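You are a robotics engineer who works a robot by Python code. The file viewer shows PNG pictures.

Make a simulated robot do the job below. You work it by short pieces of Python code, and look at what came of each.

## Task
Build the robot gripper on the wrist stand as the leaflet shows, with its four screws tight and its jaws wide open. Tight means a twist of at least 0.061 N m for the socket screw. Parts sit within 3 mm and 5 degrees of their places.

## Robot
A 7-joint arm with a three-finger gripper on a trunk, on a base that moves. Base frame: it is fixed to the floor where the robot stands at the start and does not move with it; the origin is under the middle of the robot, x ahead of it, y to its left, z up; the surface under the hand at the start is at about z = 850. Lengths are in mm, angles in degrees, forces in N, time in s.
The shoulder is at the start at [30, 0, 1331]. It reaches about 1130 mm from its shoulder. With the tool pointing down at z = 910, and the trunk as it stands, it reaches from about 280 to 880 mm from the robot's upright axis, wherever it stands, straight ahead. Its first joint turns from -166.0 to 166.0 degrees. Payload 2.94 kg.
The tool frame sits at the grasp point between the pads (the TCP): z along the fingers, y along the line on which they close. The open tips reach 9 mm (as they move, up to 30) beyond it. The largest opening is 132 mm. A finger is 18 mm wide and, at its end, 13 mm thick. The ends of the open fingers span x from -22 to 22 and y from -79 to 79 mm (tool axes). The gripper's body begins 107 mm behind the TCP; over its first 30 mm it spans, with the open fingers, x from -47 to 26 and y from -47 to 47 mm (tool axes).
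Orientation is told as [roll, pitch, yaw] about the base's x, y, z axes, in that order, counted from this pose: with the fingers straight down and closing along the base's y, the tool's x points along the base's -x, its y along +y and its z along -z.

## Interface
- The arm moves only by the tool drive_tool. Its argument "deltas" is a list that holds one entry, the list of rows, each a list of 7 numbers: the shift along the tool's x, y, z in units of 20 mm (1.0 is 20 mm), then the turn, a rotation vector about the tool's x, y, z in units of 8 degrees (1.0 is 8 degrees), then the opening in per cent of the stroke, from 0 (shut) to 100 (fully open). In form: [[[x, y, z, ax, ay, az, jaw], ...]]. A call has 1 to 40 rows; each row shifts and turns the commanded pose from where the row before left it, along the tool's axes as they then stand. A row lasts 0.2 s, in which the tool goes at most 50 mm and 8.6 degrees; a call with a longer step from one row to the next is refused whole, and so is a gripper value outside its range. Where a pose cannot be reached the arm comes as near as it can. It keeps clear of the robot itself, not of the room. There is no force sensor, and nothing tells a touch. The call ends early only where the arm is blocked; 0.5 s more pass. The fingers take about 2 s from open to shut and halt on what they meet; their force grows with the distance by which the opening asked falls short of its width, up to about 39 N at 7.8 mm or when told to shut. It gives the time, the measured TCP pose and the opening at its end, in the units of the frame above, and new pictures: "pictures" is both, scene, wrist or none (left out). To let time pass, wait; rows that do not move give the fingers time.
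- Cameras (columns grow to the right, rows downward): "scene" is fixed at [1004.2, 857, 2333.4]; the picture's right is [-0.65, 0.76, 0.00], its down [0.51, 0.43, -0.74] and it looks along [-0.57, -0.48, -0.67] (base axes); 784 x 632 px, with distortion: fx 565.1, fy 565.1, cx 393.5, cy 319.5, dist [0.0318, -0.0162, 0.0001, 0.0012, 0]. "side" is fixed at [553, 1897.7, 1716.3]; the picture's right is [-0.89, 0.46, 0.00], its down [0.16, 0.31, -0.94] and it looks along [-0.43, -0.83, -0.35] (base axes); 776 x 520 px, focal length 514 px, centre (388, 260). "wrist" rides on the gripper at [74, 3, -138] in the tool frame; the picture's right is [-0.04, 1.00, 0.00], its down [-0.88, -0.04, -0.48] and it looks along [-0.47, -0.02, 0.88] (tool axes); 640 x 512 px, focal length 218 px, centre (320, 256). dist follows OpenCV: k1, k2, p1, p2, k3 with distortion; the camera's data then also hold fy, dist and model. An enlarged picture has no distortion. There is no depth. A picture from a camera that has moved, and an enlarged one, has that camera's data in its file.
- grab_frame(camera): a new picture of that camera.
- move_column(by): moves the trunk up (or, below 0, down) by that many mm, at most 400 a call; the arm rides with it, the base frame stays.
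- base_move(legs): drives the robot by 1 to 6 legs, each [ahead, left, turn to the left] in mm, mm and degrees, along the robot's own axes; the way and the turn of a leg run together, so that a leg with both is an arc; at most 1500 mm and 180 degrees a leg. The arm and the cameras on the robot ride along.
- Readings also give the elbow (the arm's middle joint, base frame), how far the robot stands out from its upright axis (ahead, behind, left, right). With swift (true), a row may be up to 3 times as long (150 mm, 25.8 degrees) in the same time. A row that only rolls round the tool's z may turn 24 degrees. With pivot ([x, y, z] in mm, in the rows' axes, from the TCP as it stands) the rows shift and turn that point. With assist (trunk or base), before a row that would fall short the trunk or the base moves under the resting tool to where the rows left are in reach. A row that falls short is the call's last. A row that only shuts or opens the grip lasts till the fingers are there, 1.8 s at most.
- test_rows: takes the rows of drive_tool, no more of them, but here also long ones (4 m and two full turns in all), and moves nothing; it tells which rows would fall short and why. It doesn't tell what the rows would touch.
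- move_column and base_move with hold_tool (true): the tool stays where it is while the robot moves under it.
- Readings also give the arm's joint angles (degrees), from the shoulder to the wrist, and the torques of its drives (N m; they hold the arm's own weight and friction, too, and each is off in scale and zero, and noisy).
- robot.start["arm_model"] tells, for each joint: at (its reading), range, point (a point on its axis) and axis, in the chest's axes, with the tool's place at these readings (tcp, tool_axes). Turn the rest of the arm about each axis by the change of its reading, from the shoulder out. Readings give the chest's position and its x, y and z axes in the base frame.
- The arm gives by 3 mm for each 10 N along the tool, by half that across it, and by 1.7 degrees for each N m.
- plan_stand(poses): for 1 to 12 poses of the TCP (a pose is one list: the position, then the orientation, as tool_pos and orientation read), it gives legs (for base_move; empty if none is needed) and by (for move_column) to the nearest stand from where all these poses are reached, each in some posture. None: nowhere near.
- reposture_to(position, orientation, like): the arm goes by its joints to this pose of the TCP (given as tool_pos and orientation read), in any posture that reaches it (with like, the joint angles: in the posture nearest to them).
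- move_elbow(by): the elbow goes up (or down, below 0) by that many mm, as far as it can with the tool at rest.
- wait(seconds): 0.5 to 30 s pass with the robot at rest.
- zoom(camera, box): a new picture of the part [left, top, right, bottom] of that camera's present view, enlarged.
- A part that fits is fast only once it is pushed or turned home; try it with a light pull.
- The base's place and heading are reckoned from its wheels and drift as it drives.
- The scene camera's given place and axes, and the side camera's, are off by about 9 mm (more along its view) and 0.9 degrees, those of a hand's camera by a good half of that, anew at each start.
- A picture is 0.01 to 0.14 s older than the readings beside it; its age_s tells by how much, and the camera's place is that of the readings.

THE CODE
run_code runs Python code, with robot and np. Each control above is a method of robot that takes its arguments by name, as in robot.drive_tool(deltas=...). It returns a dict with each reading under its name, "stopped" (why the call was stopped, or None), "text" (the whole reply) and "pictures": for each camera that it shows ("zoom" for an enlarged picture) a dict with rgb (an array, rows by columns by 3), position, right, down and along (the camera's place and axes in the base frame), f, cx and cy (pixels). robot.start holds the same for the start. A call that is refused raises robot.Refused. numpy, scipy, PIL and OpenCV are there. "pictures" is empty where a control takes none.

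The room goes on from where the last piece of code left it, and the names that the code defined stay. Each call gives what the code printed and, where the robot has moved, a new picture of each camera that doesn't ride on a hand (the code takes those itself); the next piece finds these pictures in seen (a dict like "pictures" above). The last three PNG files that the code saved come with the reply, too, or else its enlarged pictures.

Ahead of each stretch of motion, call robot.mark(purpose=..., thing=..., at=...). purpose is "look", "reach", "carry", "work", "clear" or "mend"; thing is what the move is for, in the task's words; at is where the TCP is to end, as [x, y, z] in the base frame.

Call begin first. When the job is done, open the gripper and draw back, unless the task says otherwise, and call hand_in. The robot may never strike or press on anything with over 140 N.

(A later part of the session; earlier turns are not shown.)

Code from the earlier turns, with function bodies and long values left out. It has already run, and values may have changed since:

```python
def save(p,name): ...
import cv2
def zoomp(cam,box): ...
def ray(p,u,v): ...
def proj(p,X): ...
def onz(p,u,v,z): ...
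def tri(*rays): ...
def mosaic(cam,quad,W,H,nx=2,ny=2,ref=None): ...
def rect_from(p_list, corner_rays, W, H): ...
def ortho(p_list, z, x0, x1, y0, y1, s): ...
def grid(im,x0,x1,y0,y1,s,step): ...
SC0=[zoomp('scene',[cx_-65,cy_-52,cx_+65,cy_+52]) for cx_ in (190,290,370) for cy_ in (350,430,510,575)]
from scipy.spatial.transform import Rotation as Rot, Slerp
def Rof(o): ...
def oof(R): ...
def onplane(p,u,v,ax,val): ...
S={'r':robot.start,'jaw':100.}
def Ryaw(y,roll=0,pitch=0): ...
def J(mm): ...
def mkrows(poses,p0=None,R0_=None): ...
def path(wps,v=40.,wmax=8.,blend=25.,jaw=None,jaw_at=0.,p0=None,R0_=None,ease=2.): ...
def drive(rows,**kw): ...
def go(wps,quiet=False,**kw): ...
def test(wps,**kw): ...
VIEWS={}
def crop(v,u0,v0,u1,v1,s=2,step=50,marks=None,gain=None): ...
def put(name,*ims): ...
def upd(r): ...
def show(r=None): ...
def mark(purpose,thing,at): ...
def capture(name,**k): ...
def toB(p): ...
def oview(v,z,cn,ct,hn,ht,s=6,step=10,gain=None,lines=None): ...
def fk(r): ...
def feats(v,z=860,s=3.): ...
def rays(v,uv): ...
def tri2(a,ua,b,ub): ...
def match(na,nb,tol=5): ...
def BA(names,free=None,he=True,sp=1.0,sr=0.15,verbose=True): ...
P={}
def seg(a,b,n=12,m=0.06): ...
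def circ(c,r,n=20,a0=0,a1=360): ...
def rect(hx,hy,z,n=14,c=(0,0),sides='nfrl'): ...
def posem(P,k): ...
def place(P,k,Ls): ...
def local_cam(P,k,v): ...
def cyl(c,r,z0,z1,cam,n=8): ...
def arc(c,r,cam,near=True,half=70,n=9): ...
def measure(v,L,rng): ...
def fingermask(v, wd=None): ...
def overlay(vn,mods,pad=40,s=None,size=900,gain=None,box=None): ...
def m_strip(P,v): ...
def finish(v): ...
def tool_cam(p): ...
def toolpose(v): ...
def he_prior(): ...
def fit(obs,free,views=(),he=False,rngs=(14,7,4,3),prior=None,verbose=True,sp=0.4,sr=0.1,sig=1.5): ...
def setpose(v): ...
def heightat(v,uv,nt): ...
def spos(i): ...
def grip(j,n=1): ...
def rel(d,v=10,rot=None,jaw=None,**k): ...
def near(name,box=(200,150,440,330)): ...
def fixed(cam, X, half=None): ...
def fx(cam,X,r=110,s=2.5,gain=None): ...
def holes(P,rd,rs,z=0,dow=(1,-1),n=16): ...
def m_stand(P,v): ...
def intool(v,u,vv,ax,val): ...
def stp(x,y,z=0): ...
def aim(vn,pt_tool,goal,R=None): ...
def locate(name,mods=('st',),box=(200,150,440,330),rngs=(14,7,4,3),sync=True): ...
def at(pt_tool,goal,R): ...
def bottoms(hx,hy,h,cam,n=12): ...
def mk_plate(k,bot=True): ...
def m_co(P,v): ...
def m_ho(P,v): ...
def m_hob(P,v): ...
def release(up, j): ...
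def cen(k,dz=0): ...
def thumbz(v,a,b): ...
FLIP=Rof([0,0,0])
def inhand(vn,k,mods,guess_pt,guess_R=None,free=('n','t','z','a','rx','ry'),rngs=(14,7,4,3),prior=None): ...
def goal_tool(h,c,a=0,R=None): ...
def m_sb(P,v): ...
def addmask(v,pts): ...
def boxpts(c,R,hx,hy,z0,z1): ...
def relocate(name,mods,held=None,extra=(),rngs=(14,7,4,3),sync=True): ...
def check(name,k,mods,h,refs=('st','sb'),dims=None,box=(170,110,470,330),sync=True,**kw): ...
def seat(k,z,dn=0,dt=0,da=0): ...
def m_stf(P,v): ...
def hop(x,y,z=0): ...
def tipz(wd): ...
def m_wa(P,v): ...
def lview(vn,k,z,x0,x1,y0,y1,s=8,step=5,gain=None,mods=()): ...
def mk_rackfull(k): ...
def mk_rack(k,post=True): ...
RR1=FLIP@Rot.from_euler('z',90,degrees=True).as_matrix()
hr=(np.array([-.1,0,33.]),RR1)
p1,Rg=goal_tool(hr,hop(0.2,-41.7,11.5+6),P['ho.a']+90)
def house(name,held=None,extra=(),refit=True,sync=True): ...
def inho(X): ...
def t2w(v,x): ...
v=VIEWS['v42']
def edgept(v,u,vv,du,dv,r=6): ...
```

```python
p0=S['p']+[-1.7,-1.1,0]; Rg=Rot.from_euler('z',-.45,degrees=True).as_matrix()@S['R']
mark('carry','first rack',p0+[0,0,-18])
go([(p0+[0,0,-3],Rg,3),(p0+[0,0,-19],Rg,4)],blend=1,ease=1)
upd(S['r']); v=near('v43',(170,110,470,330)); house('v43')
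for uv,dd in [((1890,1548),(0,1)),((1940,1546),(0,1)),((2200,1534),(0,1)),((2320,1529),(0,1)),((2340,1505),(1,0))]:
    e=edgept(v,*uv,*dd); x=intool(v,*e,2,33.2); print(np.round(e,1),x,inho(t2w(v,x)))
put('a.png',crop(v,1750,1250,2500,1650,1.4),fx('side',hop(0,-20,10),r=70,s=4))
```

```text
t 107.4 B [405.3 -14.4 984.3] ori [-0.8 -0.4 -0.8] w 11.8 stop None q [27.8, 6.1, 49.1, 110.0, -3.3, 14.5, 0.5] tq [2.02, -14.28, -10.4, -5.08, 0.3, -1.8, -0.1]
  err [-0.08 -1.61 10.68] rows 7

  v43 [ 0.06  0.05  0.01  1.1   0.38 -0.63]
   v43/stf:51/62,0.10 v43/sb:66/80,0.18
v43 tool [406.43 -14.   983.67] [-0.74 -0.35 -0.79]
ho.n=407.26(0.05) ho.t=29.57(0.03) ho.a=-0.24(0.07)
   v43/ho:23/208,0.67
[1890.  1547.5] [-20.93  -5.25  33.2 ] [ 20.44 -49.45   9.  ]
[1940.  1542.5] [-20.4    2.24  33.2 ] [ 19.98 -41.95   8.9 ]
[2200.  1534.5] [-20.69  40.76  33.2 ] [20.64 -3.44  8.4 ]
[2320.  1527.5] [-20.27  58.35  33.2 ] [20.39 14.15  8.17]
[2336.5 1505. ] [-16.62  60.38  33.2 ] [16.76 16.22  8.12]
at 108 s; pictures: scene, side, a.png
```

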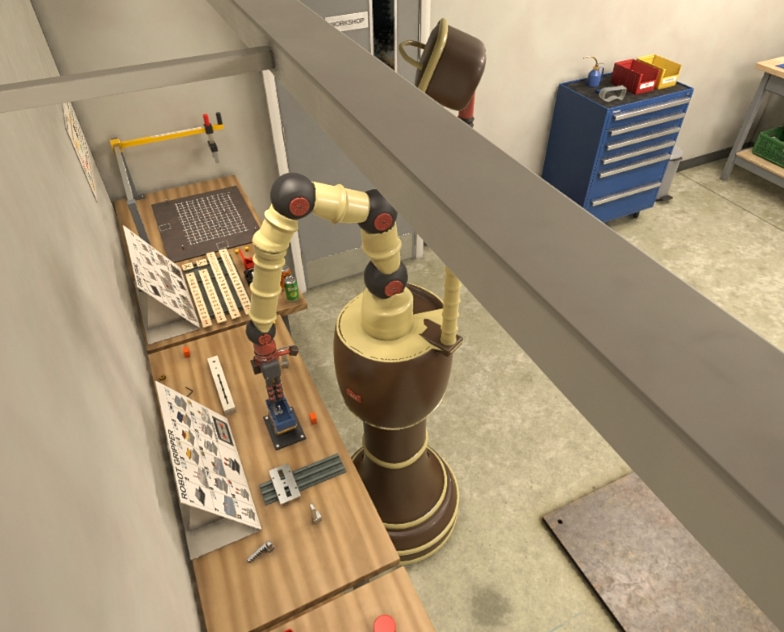

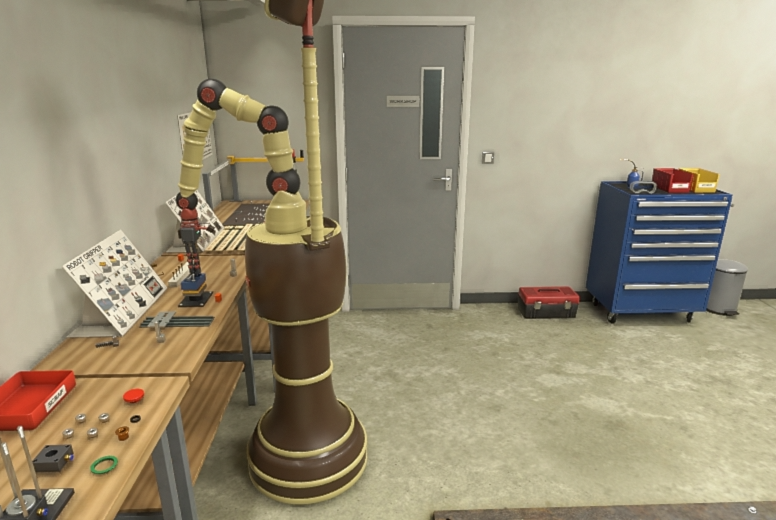

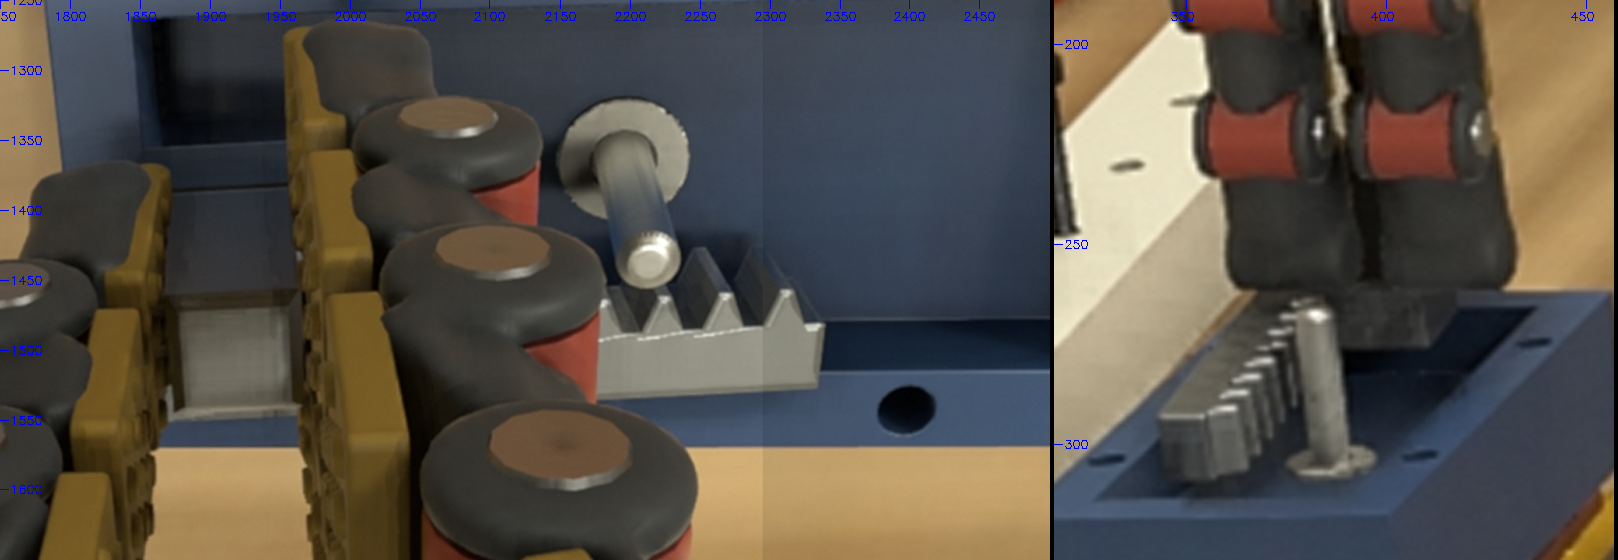

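```python
mark('mend','first rack',S['p']+[0,0,6])
rel([0,0,14.5],v=4,ease=1)
P.update({'ho.n':407.12,'ho.t':28.93,'ho.a':-.37})
upd(S['r']); v=near('v44',(170,110,470,330)); house('v44')
def rackedges(v,z=33.2,pts=[((1890,1548),(0,1)),((1940,1544),(0,1)),((2200,1534),(0,1)),((2320,1529),(0,1)),((2340,1505),(1,0))]):
    for uv,dd in pts:
        e=edgept(v,*uv,*dd); x=intool(v,*e,2,z); print(np.round(e,1),x,inho(t2w(v,x)))
rackedges(v)
fingermask(v); keep=dict(P); fit([('v44','ho')],['ho.n','ho.t','ho.a','ho.z','ho.rx','ho.ry'],sig=.7); P.update(keep)
put('a.png',crop(v,1750,1150,2600,1650,1.2),fx('side',hop(0,0,-5),r=90,s=3.3))
```

```text
t 109.0 B [404.8 -13.1 987.6] ori [-0.2 -0.3 -0.8] w 11.8 stop None q [28.2, 5.1, 48.8, 110.9, -0.6, 14.8, -2.5] tq [2.37, -22.81, -17.77, -6.69, 0.09, -0.21, -0.11]
  err [ -1.59   0.94 -10.57] rows 5

  v44 [ 0.09  0.21 -0.    0.5   0.25  0.15]
   v44/stf:56/62,0.12 v44/sb:67/80,0.19
v44 tool [405.34 -12.8  987.75] [-0.11 -0.09 -0.8 ]
ho.n=408.07(0.02) ho.t=29.19(0.02) ho.a=-0.52(0.03)
   v44/ho:105/208,0.21
[1890.  1547.5] [-20.93  -5.25  33.2 ] [ 18.62 -47.44  12.92]
[1940.  1542.5] [-20.4    2.24  33.2 ] [ 18.12 -39.94  12.91]
[2200.  1535.5] [-20.86  40.77  33.2 ] [18.78 -1.41 12.83]
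[2320.  1529.5] [-20.61  58.38  33.2 ] [18.61 16.2  12.8 ]
[2338.5 1505. ] [-16.63  60.67  33.2 ] [14.65 18.51 12.79]
ho.n=407.98(0.03) ho.t=29.18(0.03) ho.a=-0.55(0.04) ho.z=941.90(0.10) ho.rx=-0.20(0.11) ho.ry=0.15(0.13)
   v44/ho:104/208,0.13
at 109 s; pictures: scene, side, a.png
```

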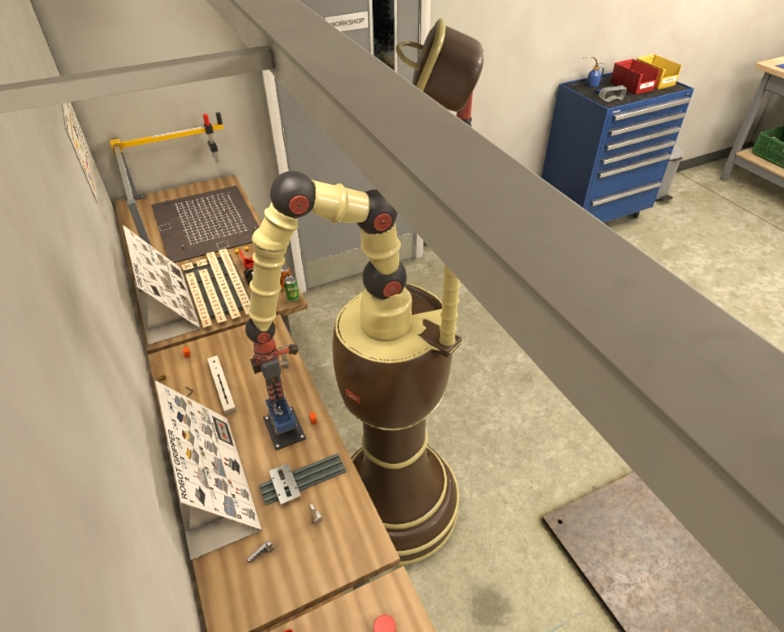

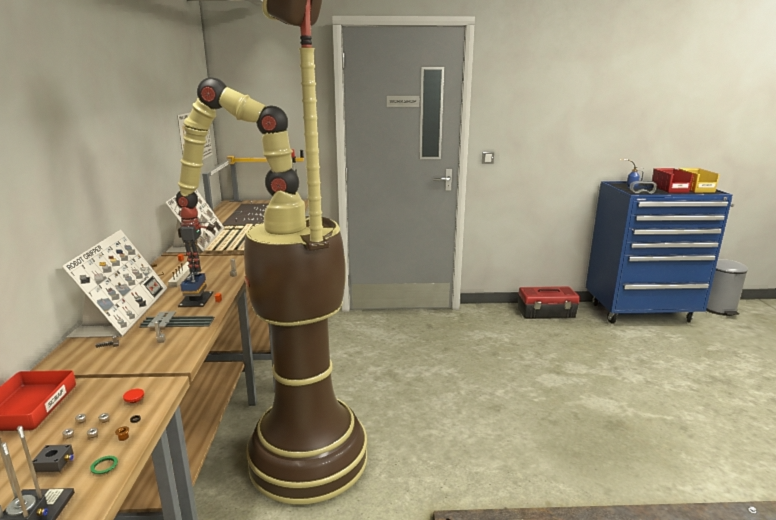

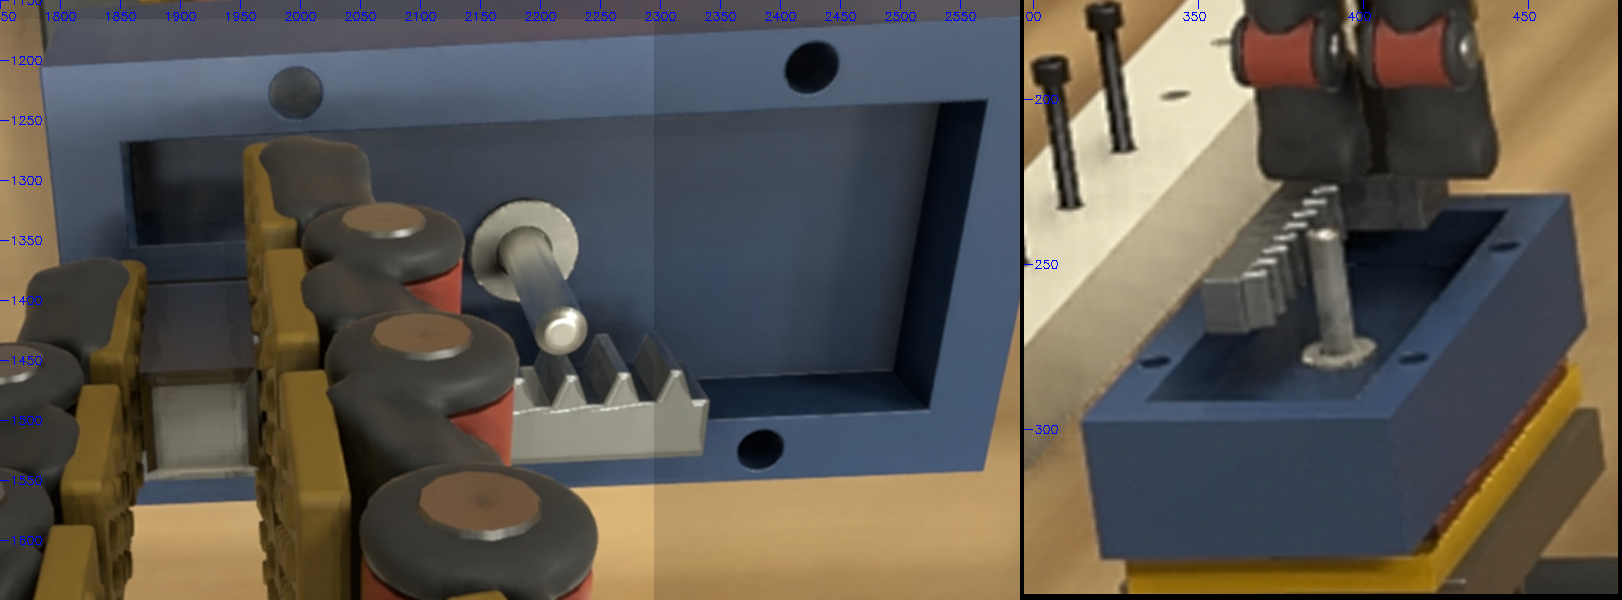

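```python
print(inho(t2w(v,intool(v,1853,1354,2,44.7))))
p0=S['p']+[.6,1.8,0]
mark('mend','first rack',p0+[0,0,-13])
go([(p0,None,2),(p0+[0,0,-4],None,3)],blend=.5,ease=1)
upd(S['r']); v=near('v45',(170,110,470,330)); house('v45'); rackedges(v)
put('a.png',crop(v,1750,1150,2600,1650,1.0))
```

```text
[ -7.84 -51.57   1.39]
t 110.1 B [406.6  -9.9 982.8] ori [-0.2 -0.3 -0.8] w 11.8 stop None q [27.9, 5.7, 49.0, 110.4, -0.6, 14.4, -2.2] tq [2.31, -23.78, -17.43, -6.27, 0.12, -0.3, -0.19]
  err [ 0.63  1.14 -0.95] rows 4

  v45 [ 0.06  0.21 -0.02  0.3  -1.13  1.15]
   v45/stf:56/62,0.12 v45/sb:63/80,0.17
v45 tool [406.88 -10.99 983.95] [-0.15 -0.09 -0.82]
ho.n=408.06(0.02) ho.t=29.21(0.02) ho.a=-0.52(0.03)
   v45/ho:105/208,0.22
[1890.  1547.5] [-20.93  -5.25  33.2 ] [ 20.14 -45.65   9.12]
[1940.  1542.5] [-20.4    2.24  33.2 ] [ 19.65 -38.16   9.1 ]
[2200.  1535.5] [-20.86  40.77  33.2 ] [20.31  0.37  9.01]
[2320.  1525.5] [-19.93  58.32  33.2 ] [19.47 17.92  8.96]
[2338.5 1505. ] [-16.63  60.67  33.2 ] [16.18 20.29  8.95]
at 110 s; pictures: scene, side, a.png
```

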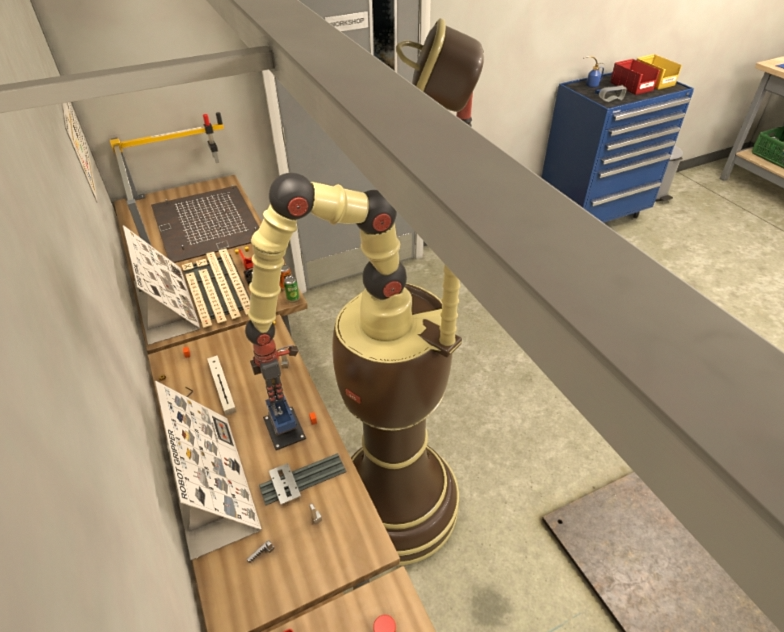

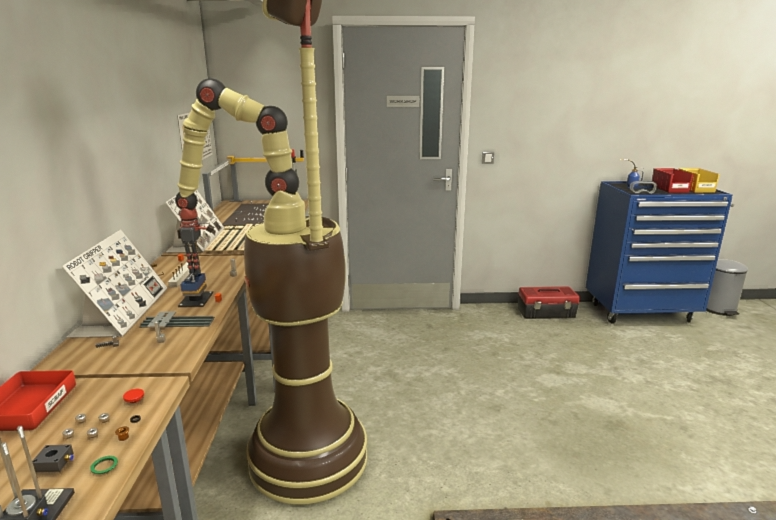

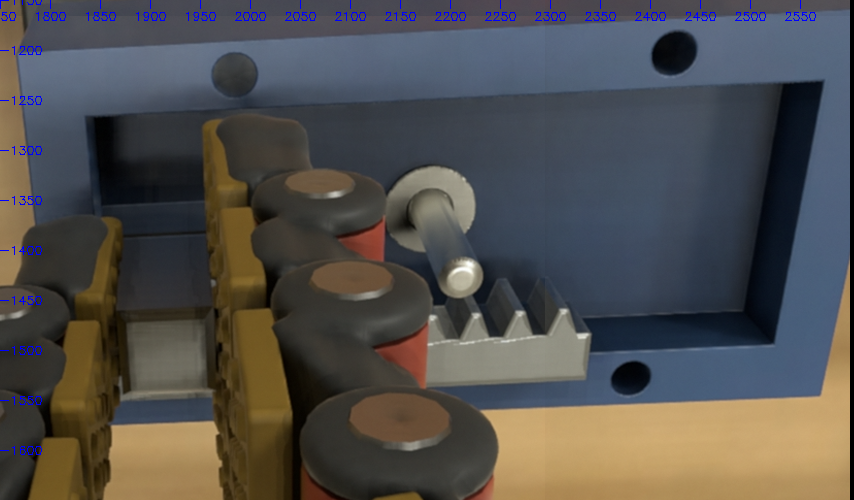

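```python
mark('carry','first rack',S['p']+[0,0,-9.6])
rel([-.1,-.7,-9.8],v=4,ease=1)
upd(S['r']); v=near('v46',(170,110,470,330)); house('v46'); rackedges(v)
put('a.png',crop(v,1750,1150,2600,1650,.9),oview(VIEWS['v5'],859.4,590,385,55,45,5,20),oview(VIEWS['v33'] if 0 else [toB(z) for z in SC0],859.4,590,385,55,45,5,20))
```

```text
t 111.4 B [406.8 -12.8 973.6] ori [-0.1 -0.3 -0.9] w 11.8 stop None q [28.1, 6.8, 49.7, 109.8, -0.1, 13.3, -2.8] tq [2.14, -23.22, -17.02, -5.72, -0.08, -0.12, -0.13]
  err [ 0.04 -1.14 -0.55] rows 4

  v46 [ 0.13  0.18  0.07 -0.63  0.82  0.64]
   v46/stf:53/62,0.14 v46/sb:64/80,0.19
v46 tool [406.19 -12.01 974.24] [ 0.03 -0.12 -0.83]
ho.n=408.03(0.02) ho.t=29.14(0.02) ho.a=-0.54(0.03)
   v46/ho:99/208,0.21
[1890.  1550.5] [-21.45  -5.28  33.2 ] [ 20.04 -46.53  -0.59]
[1940.  1548.5] [-21.42   2.2   33.2 ] [ 20.06 -39.05  -0.59]
[2200.  1536.5] [-21.03  40.78  33.2 ] [19.86 -0.47 -0.57]
[2320.  1531.5] [-20.95  58.42  33.2 ] [19.86 17.16 -0.56]
[2339.5 1505. ] [-16.64  60.82  33.2 ] [15.56 19.59 -0.57]
at 111 s; pictures: scene, side, a.png
```

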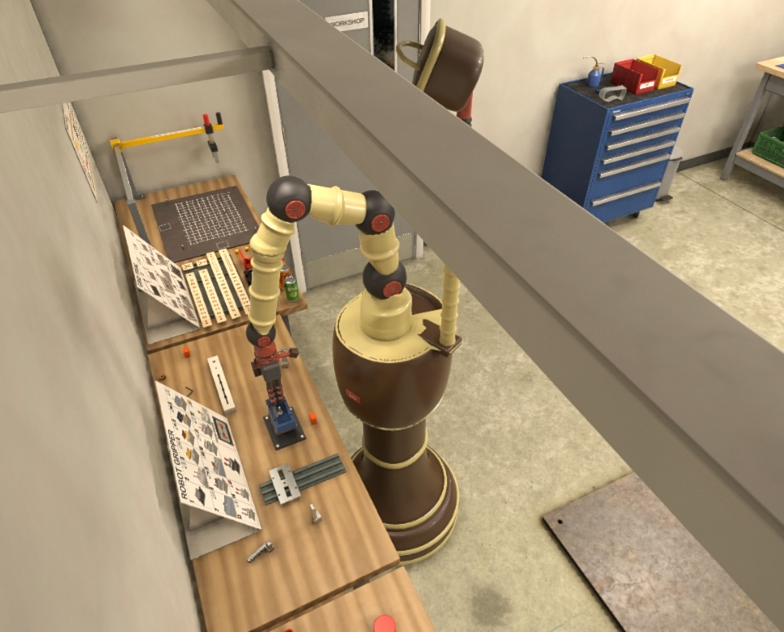

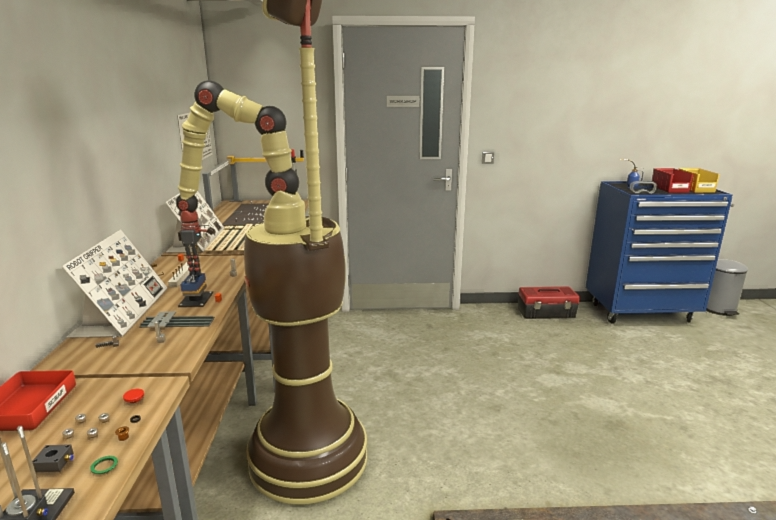

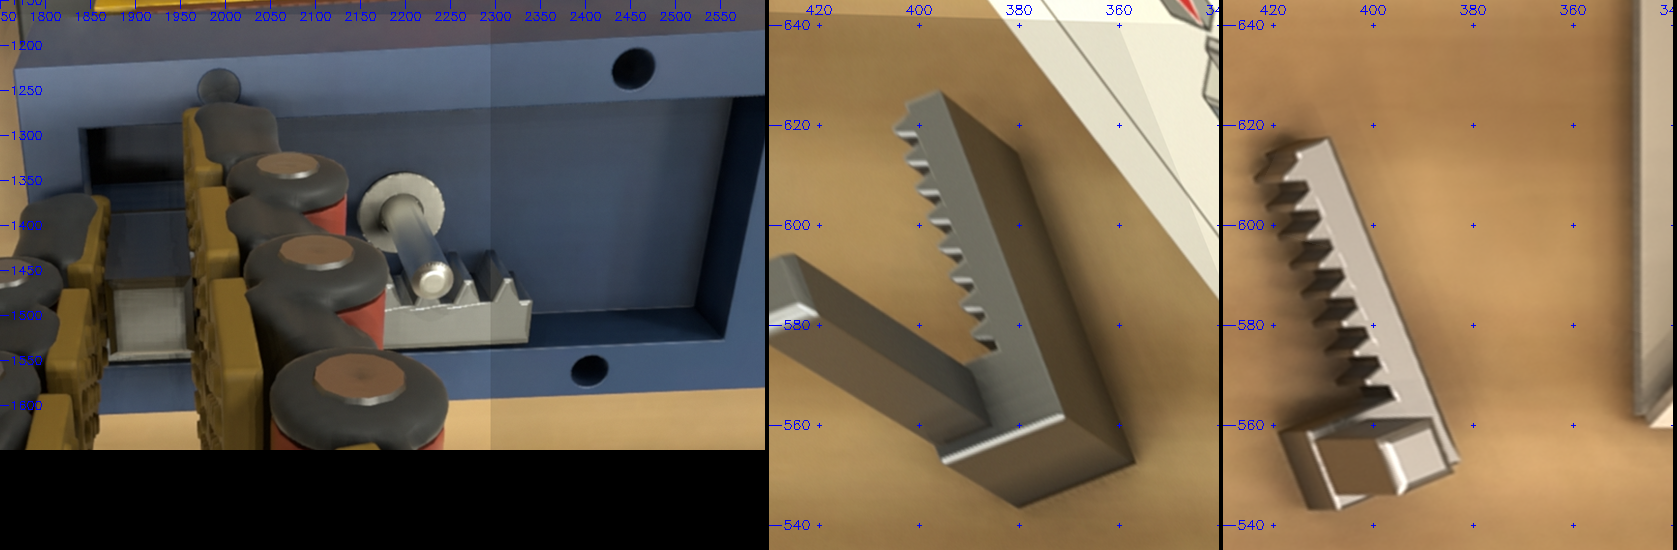

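```python
P.update({'r2.n':562.2,'r2.t':392.7,'r2.z':859.4,'r2.a':20.9})
c=hop(0,-41.4,-.5); P.update({'r1.n':c[0],'r1.t':c[1],'r1.z':c[2],'r1.a':P['ho.a']+90.1})
mark('clear','first rack',S['p']+[0,0,30])
release(0,J(26))
Rg=Ryaw(P['r2.a']+90); pre=cen('r2',25+32+15)
mark('reach','second rack',pre)
go([(S['p']+[0,0,40],None,20),(pre+[-15,-10,70],Rg),(pre,Rg,22)],blend=30,wmax=8.4)
upd(S['r']); v=near('v47',(200,150,440,330))
print(toolpose(v)[0],oof(toolpose(v)[1]))
put('a.png',lview('v47','r2',0,-20,72,-28,16,8,10,mods=['r2f']))
```

```text
t 112.2 B [407.1 -12.4 973.1] ori [-0.1 -0.2 -0.8] w 26.0 stop None q [28.1, 6.9, 49.7, 109.7, -0.1, 13.4, -2.8] tq [2.31, -23.55, -16.83, -5.74, -0.03, -0.3, -0.11]
t 117.5 B [559.5 392.6 931.6] ori [ -0.2   0.  111. ] w 26.0 stop None q [-11.2, 40.3, 33.9, 70.1, -0.1, 35.2, -75.6] tq [2.55, -39.38, -22.17, -10.0, 0.09, -0.28, -0.15]
  err [-2.7  -0.07  0.2 ] rows 21
[559.5  392.63 931.6 ] [ -0.2   0.  111. ]
at 118 s; pictures: scene, side, a.png
```

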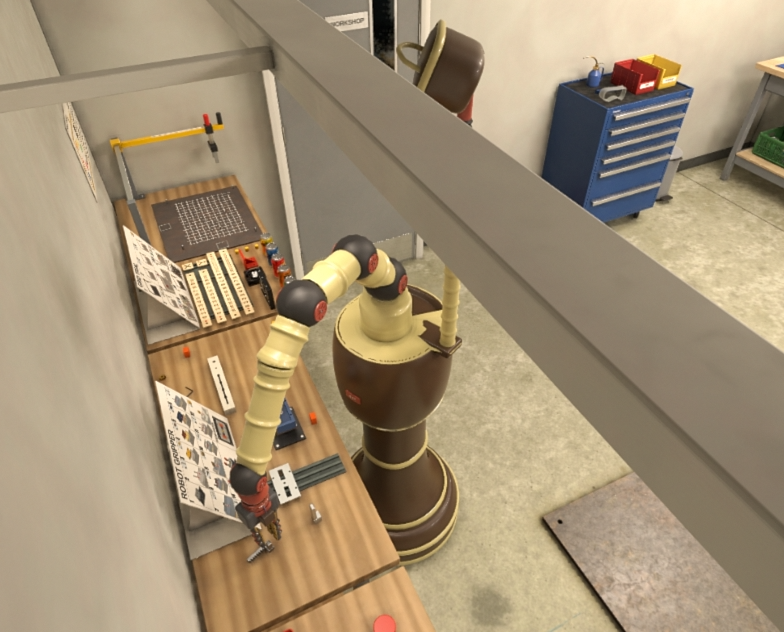

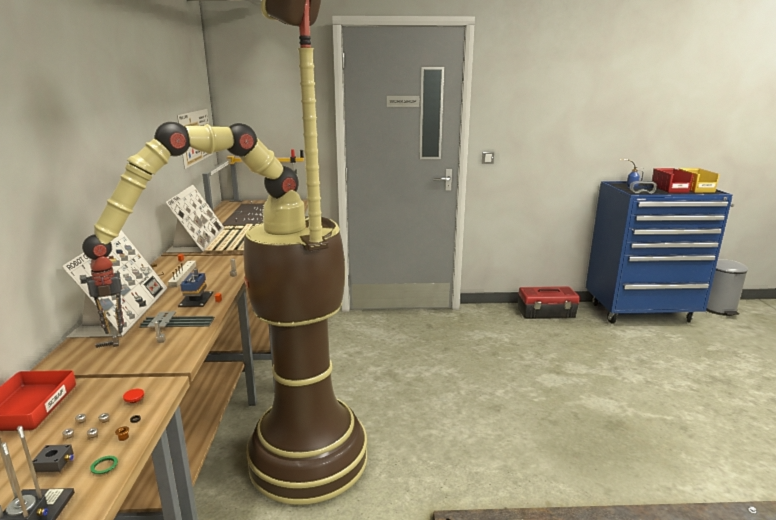

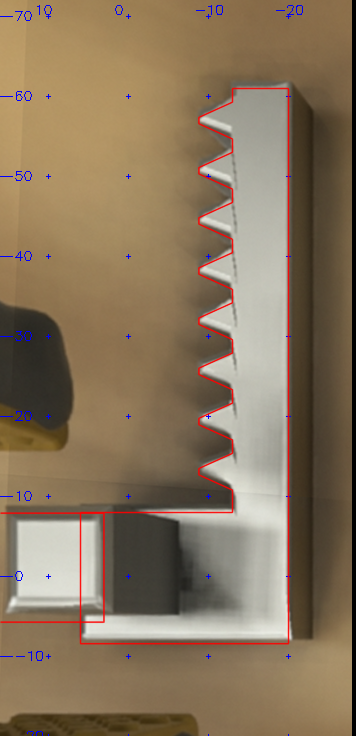

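```python
R_,c_=posem(P,'r2'); c_=c_+R_@[1.05,-.3,0]; P['r2.n'],P['r2.t']=c_[:2]
P.update({'rk.x0':-8.75,'rk.x1':7.7,'rk.x2':60.5,'rk.t0':12.5,'rk.y0':-19.9})
Rg=Ryaw(P['r2.a']+90); tgt=cen('r2',33.8)
go([(tgt,Rg)],v=14)
upd(S['r']); v=near('v48',(230,200,380,280))
put('a.png',crop(v,1450,1230,2080,1560,2))
```

```text
t 118.8 B [563.4 395.  892.7] ori [  0.1   0.2 111.2] w 26.0 stop None q [-11.1, 44.9, 33.9, 67.1, -0.2, 33.8, -75.6] tq [2.04, -40.55, -22.01, -9.65, -0.06, -0.21, -0.11]
  err [ 0.06  2.23 -0.5 ] rows 5
at 119 s; pictures: scene, side, a.png
```

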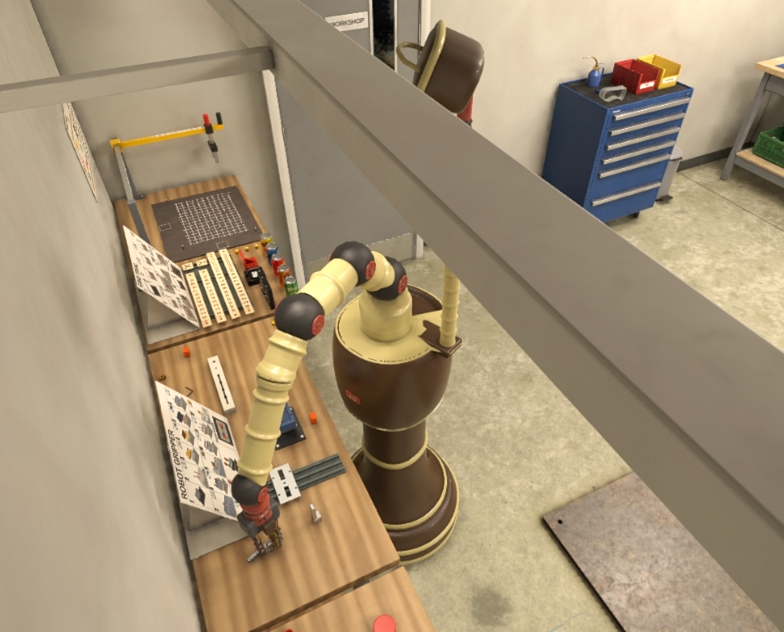

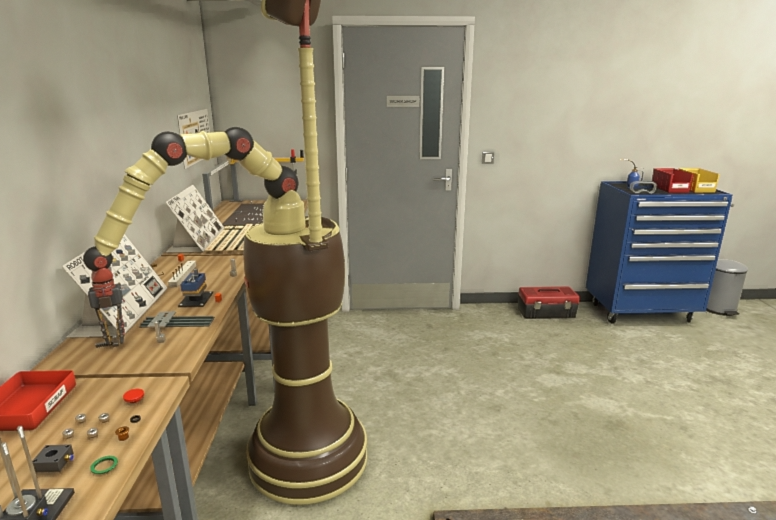

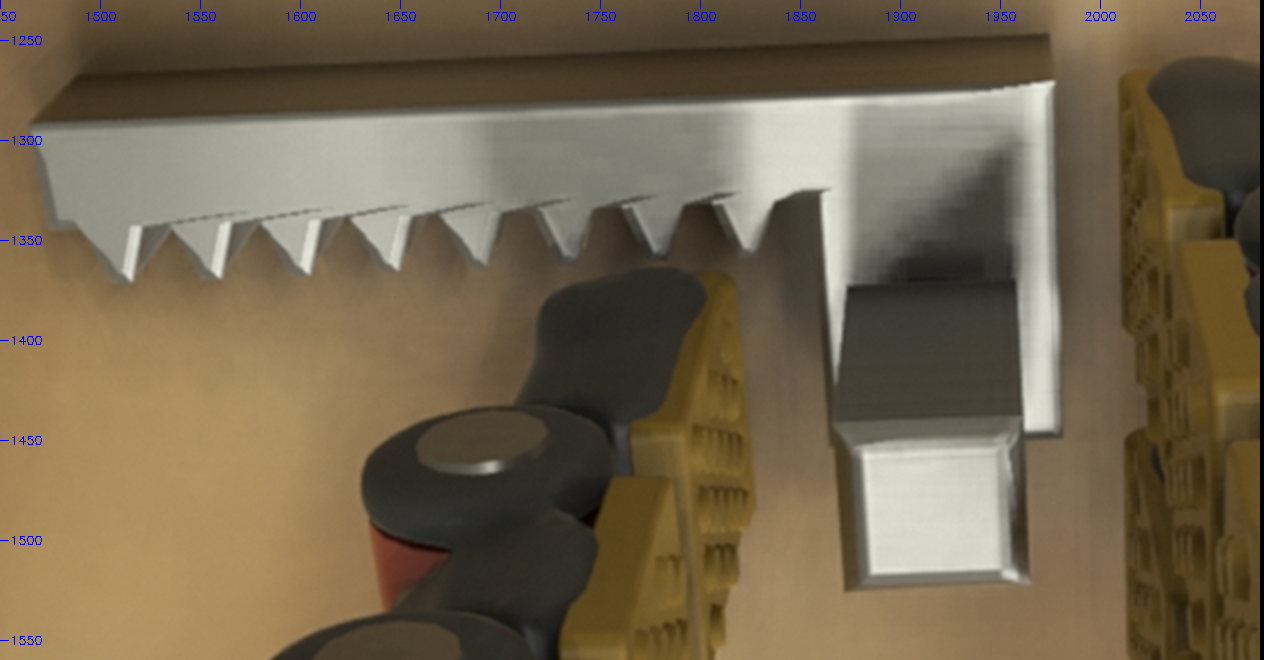

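```python
v=VIEWS['v48']
for z in (32.5,33.5,34.5):
    print(z,[intool(v,*uv,2,z).round(1)[:2].tolist() for uv in [(1464,1291),(1977,1270),(1981,1447),(1873,1372.5),(1957,1369.5)]],intool(v,1974,1246.5,2,z+11.5).round(1))
z=33.5; c=(intool(v,1873,1372.5,2,z)+intool(v,1957,1369.5,2,z))/2-[6,0,0]; print('post',c)
drive([[c[0]/20,c[1]/20,0,0,0,0,J(18)],[0,0,0,0,0,0,0.]]); show()
RR2=FLIP@Rot.from_euler('z',-90,degrees=True).as_matrix()
hr2=(np.array([0,0,33.5]),RR2)
p1,Rg=goal_tool(hr2,hop(.4,40.4,11.5+5),P['ho.a']-90)
mark('carry','second rack',p1)
go([(S['p']+[0,0,15],None,12),(S['p']+[-15,-5,120],Ryaw(95),35),(p1+[0,0,40],Rg),(p1,None,12)],blend=25,wmax=8.4)
upd(S['r']); v=near('v49',(170,110,470,330)); house('v49')
put('a.png',crop(v,1150,1100,2200,1700,1.2),fx('side',hop(0,20,10),r=70,s=5))
```

```text
32.5 [[21.4, -60.2], [21.2, 8.8], [-4.7, 8.7], [7.3, -5.9], [7.2, 5.7]] [21.   8.8 44. ]
33.5 [[21.1, -60.6], [20.9, 8.9], [-5.2, 8.7], [6.9, -6.0], [6.8, 5.7]] [20.7  8.8 45. ]
34.5 [[20.8, -61.0], [20.6, 8.9], [-5.6, 8.8], [6.5, -6.1], [6.4, 5.7]] [20.4  8.8 46. ]
post [ 0.84 -0.14 33.5 ]
t 120.2 B [563.4 394.4 893.3] ori [  0.1   0.3 111.2] w 12.2 stop None q [-11.1, 45.0, 33.9, 67.0, -0.4, 33.9, -75.4] tq [2.14, -39.82, -22.51, -10.19, 0.02, -0.3, -0.15]
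t 125.3 B [408.   67.  990.4] ori [ 0.1  0.3 -0.7] w 12.2 stop None q [16.4, 5.6, 48.2, 110.2, 0.9, 16.1, 7.7] tq [2.42, -23.69, -17.49, -6.2, 0.09, -0.25, -0.14]
  err [-0.84 -2.51 -1.27] rows 21

  v49 [0.17 0.07 0.02 0.71 0.56 0.47]
   v49/stf:57/62,0.13 v49/sb:63/80,0.17
v49 tool [408.68  67.59 990.87] [ 0.27  0.37 -0.68]
ho.n=408.08(0.02) ho.t=29.25(0.02) ho.a=-0.48(0.03)
   v49/ho:119/208,0.29
at 125 s; pictures: scene, side, a.png
```

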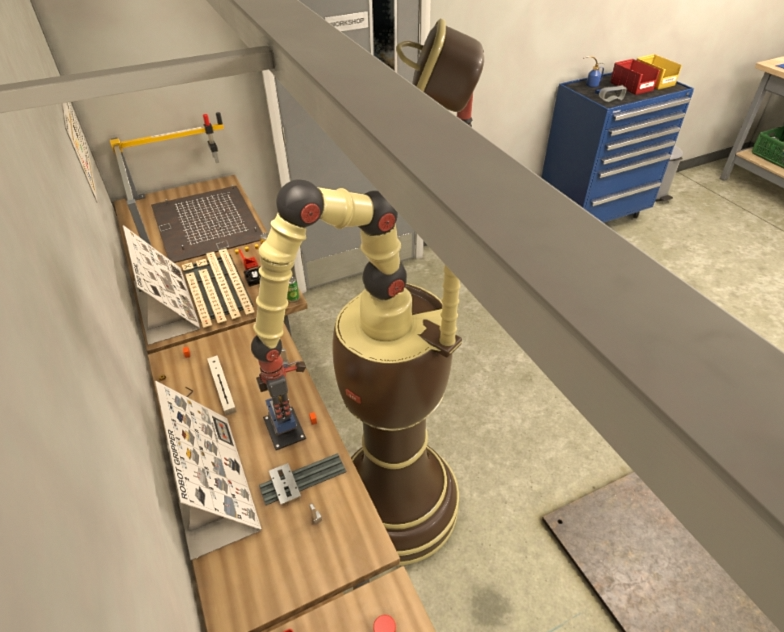

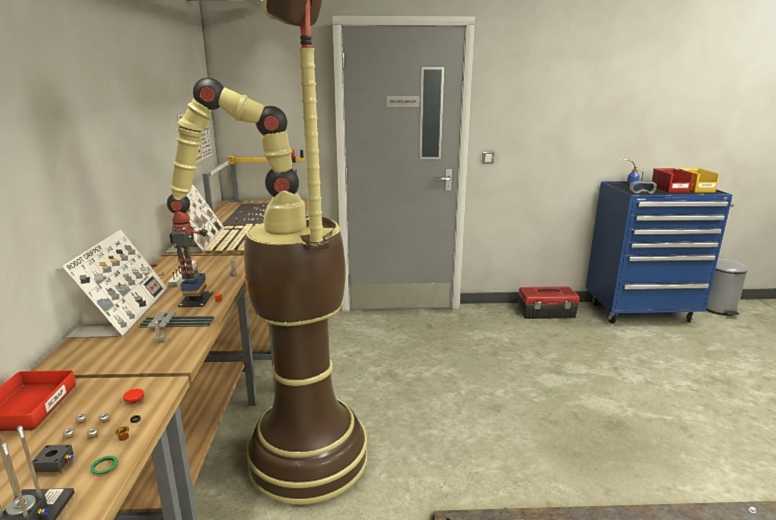

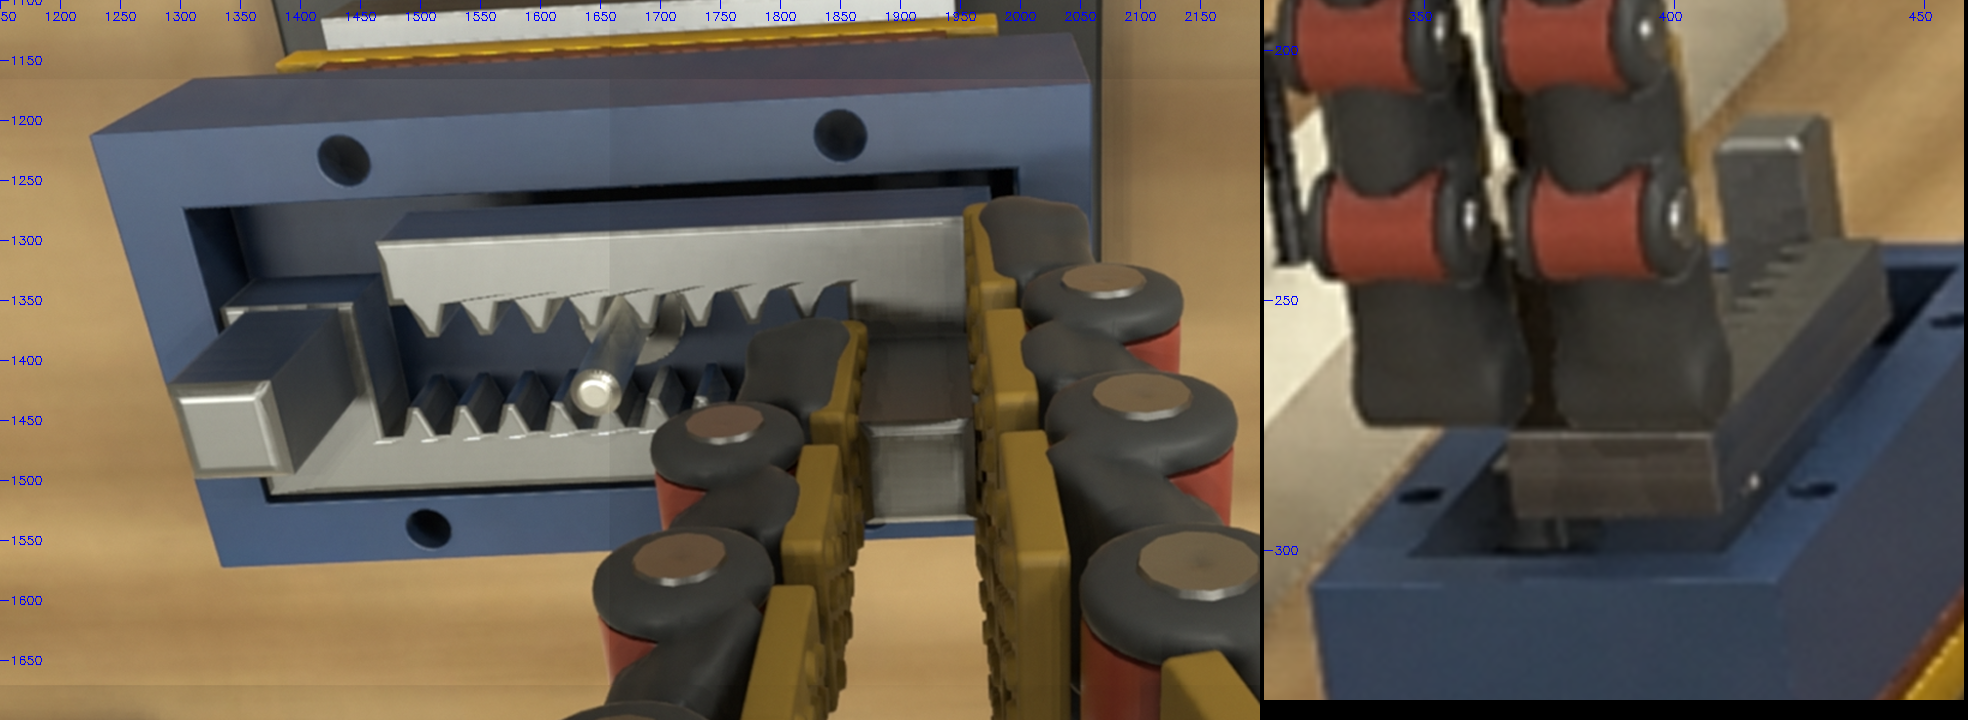

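```python
v=VIEWS['v49']
pts2=[((1510,1274),(0,1)),((1750,1264),(0,1)),((1950,1255.5),(0,1))]
def r2edges(v,z=33.4):
    rackedges(v,z+11.5,pts2); rackedges(v,z,[((1467,1325),(1,0))]); print('rear',inho(t2w(v,intool(v,1974,1257,2,z+11.5))))
r2edges(v)
print('rack1 post base',[inho(onz(v,*uv,P['ho.z']-.5)).round(1) for uv in [(1351,1358),(1432,1355)]], 'block',[inho(onz(v,*uv,P['ho.z']-.5)).round(1) for uv in [(1335,1356),(1446,1352),(1377,1511)]])
put('a.png',crop(v,1850,1210,2030,1310,4,step=20),crop(v,1290,1310,1500,1530,3,step=20))
```

```text
[1510.  1275.5] [ 19.53 -57.86  44.9 ] [-19.75 -19.24   4.16]
[1750.  1263.5] [ 19.73 -23.21  44.9 ] [-19.83  15.41   4.32]
[1950.  1255.5] [19.61  5.33 44.9 ] [-19.61  43.95   4.45]
[1472.5 1325. ] [ 16.27 -60.4   33.4 ] [-16.43 -21.85  15.62]
rear [-19.23  47.34   4.46]
rack1 post base [array([ -6.9, -47.6,  -0.5]), array([ -6.7, -35.1,  -0.5])] block [array([ -7.3, -49.9,  -0.5]), array([ -7.1, -32.9,  -0.5]), array([ 19.2, -50.1,  -0.5])]
at 125 s; pictures: a.png
```

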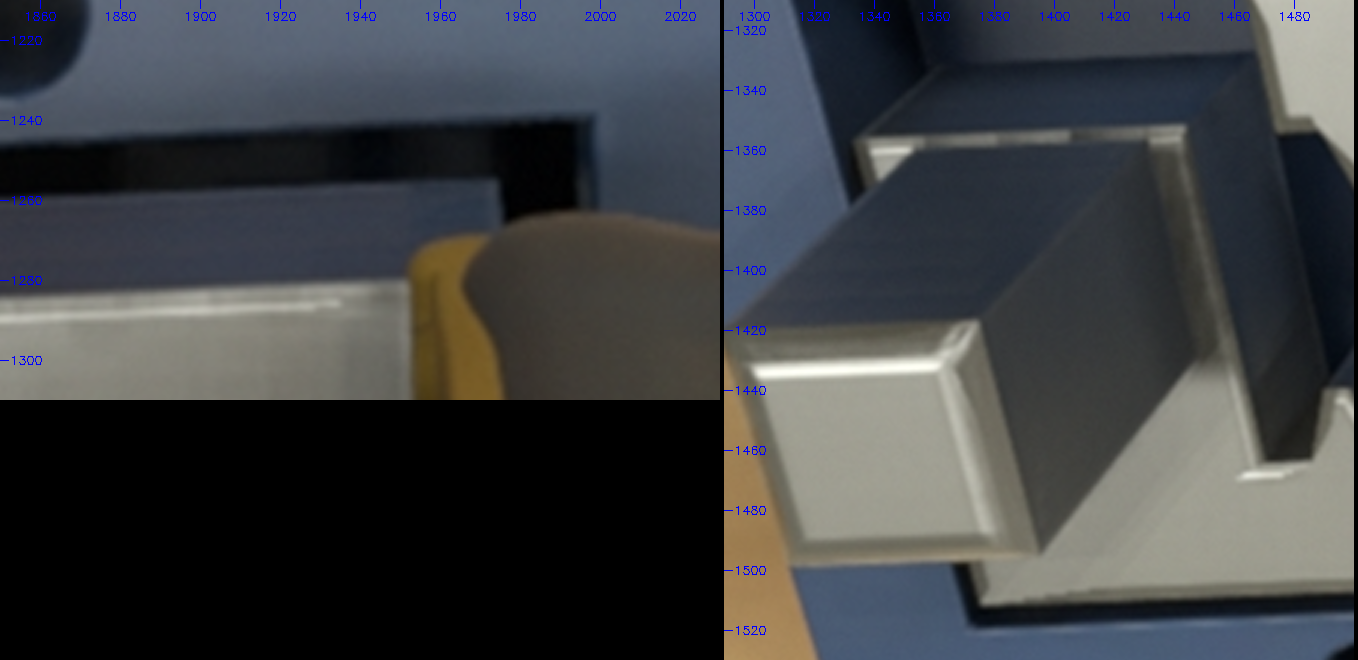

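```python
p0=S['p']+[.3,2.0,0]
mark('carry','second rack',p0+[0,0,-16])
go([(p0+[0,0,-1.5],None,2.5),(p0+[0,0,-7.5],None,3)],blend=.5,ease=1)
upd(S['r']); v=near('v50',(170,110,470,330)); house('v50'); r2edges(v)
put('a.png',crop(v,1150,1100,2200,1700,.8))
```

```text
t 126.7 B [409.   69.3 981.8] ori [ 0.1  0.3 -0.7] w 12.2 stop None q [16.1, 6.6, 48.6, 109.5, 1.0, 15.4, 8.0] tq [2.76, -24.49, -17.72, -6.29, 0.05, -0.24, -0.11]
  err [ 0.06 -0.32 -1.57] rows 5

  v50 [ 0.2   0.13  0.04 -0.22  0.47  0.95]
   v50/stf:59/62,0.15 v50/sb:67/80,0.17
v50 tool [408.81  69.73 982.75] [ 0.3   0.43 -0.66]
ho.n=408.06(0.01) ho.t=29.20(0.02) ho.a=-0.48(0.02)
   v50/ho:114/208,0.27
[1510.  1277.5] [ 19.24 -57.92  44.9 ] [-19.35 -17.09  -3.97]
[1750.  1265.5] [ 19.44 -23.24  44.9 ] [-19.44  17.59  -3.79]
[1950.  1255.5] [19.61  5.33 44.9 ] [-19.53  46.16  -3.64]
[1472.5 1325. ] [ 16.27 -60.4   33.4 ] [-16.3  -19.65   7.49]
rear [-19.14  49.55  -3.63]
at 127 s; pictures: scene, side, a.png
```

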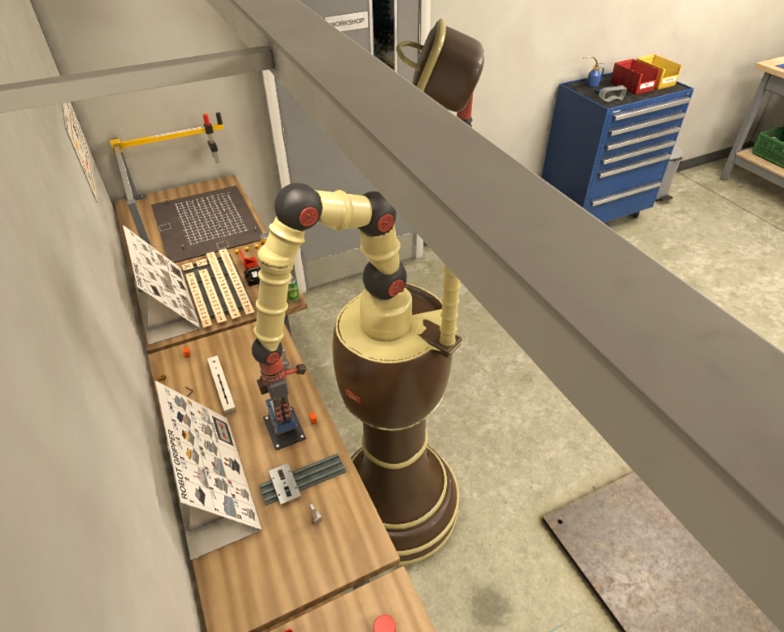

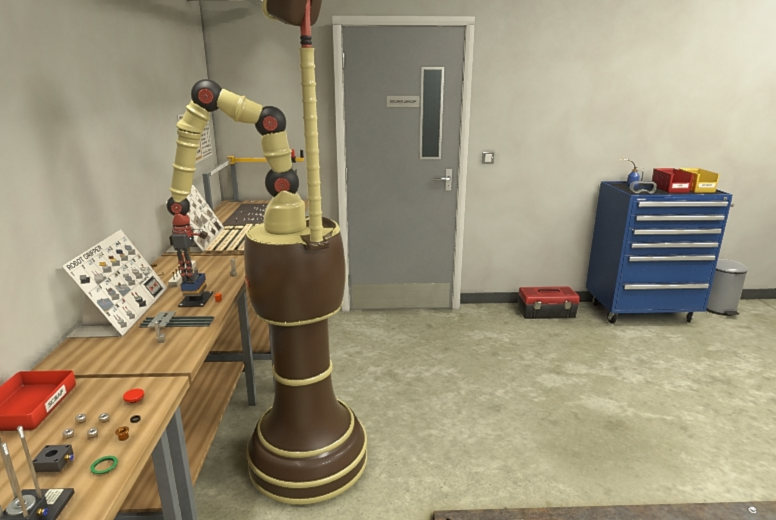

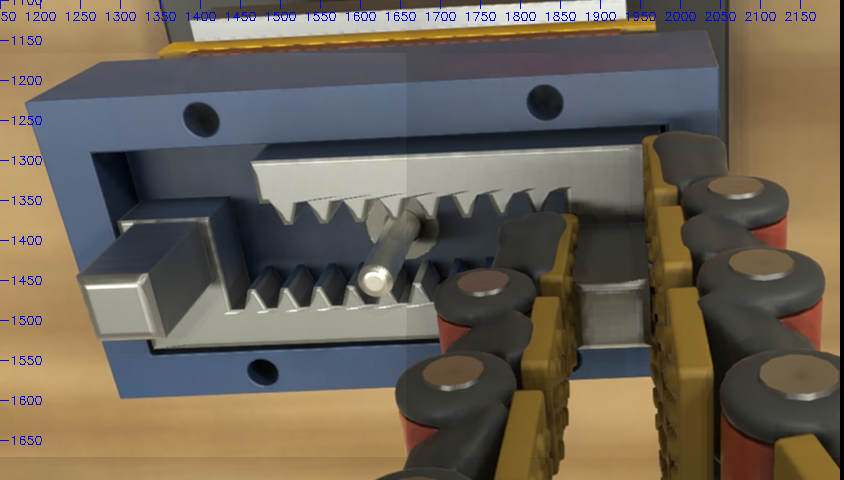

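```python
p0=S['p'].copy()
go([(p0+[-.6,.3,-7.5],None,4),(p0+[-1.6,.6,-8.2],None,2)],blend=.5,ease=1)
upd(S['r']); v=near('v51',(170,110,470,330)); house('v51'); rackedges(v,33.4,[((1467,1325),(1,0)),((1510,1299),(0,1)),((1930,1282),(0,1))])
put('a.png',crop(v,1150,1100,2200,1700,1.1))
```

```text
t 127.7 B [407.   70.6 974.2] ori [ 0.1  0.2 -0.7] w 12.2 stop None q [15.8, 7.4, 49.2, 109.1, 0.6, 14.4, 8.5] tq [2.35, -24.21, -17.1, -5.47, 0.19, -0.17, -0.19]
  err [-0.23  0.31 -0.35] rows 4

  v51 [0.22 0.11 0.07 1.64 0.02 1.12]
   v51/stf:57/62,0.14 v51/sb:64/80,0.11
v51 tool [408.63  70.66 975.32] [ 0.32  0.32 -0.62]
ho.n=408.03(0.02) ho.t=29.05(0.02) ho.a=-0.46(0.02)
   v51/ho:111/208,0.28
[1472.5 1325. ] [ 16.27 -60.4   33.4 ] [-16.36 -18.56   0.01]
[1510.  1298.5] [ 19.78 -54.5   33.4 ] [-19.85 -12.65   0.06]
[1930.  1280.5] [19.73  2.52 33.4 ] [-19.64  44.37   0.38]
at 128 s; pictures: scene, side, a.png
```

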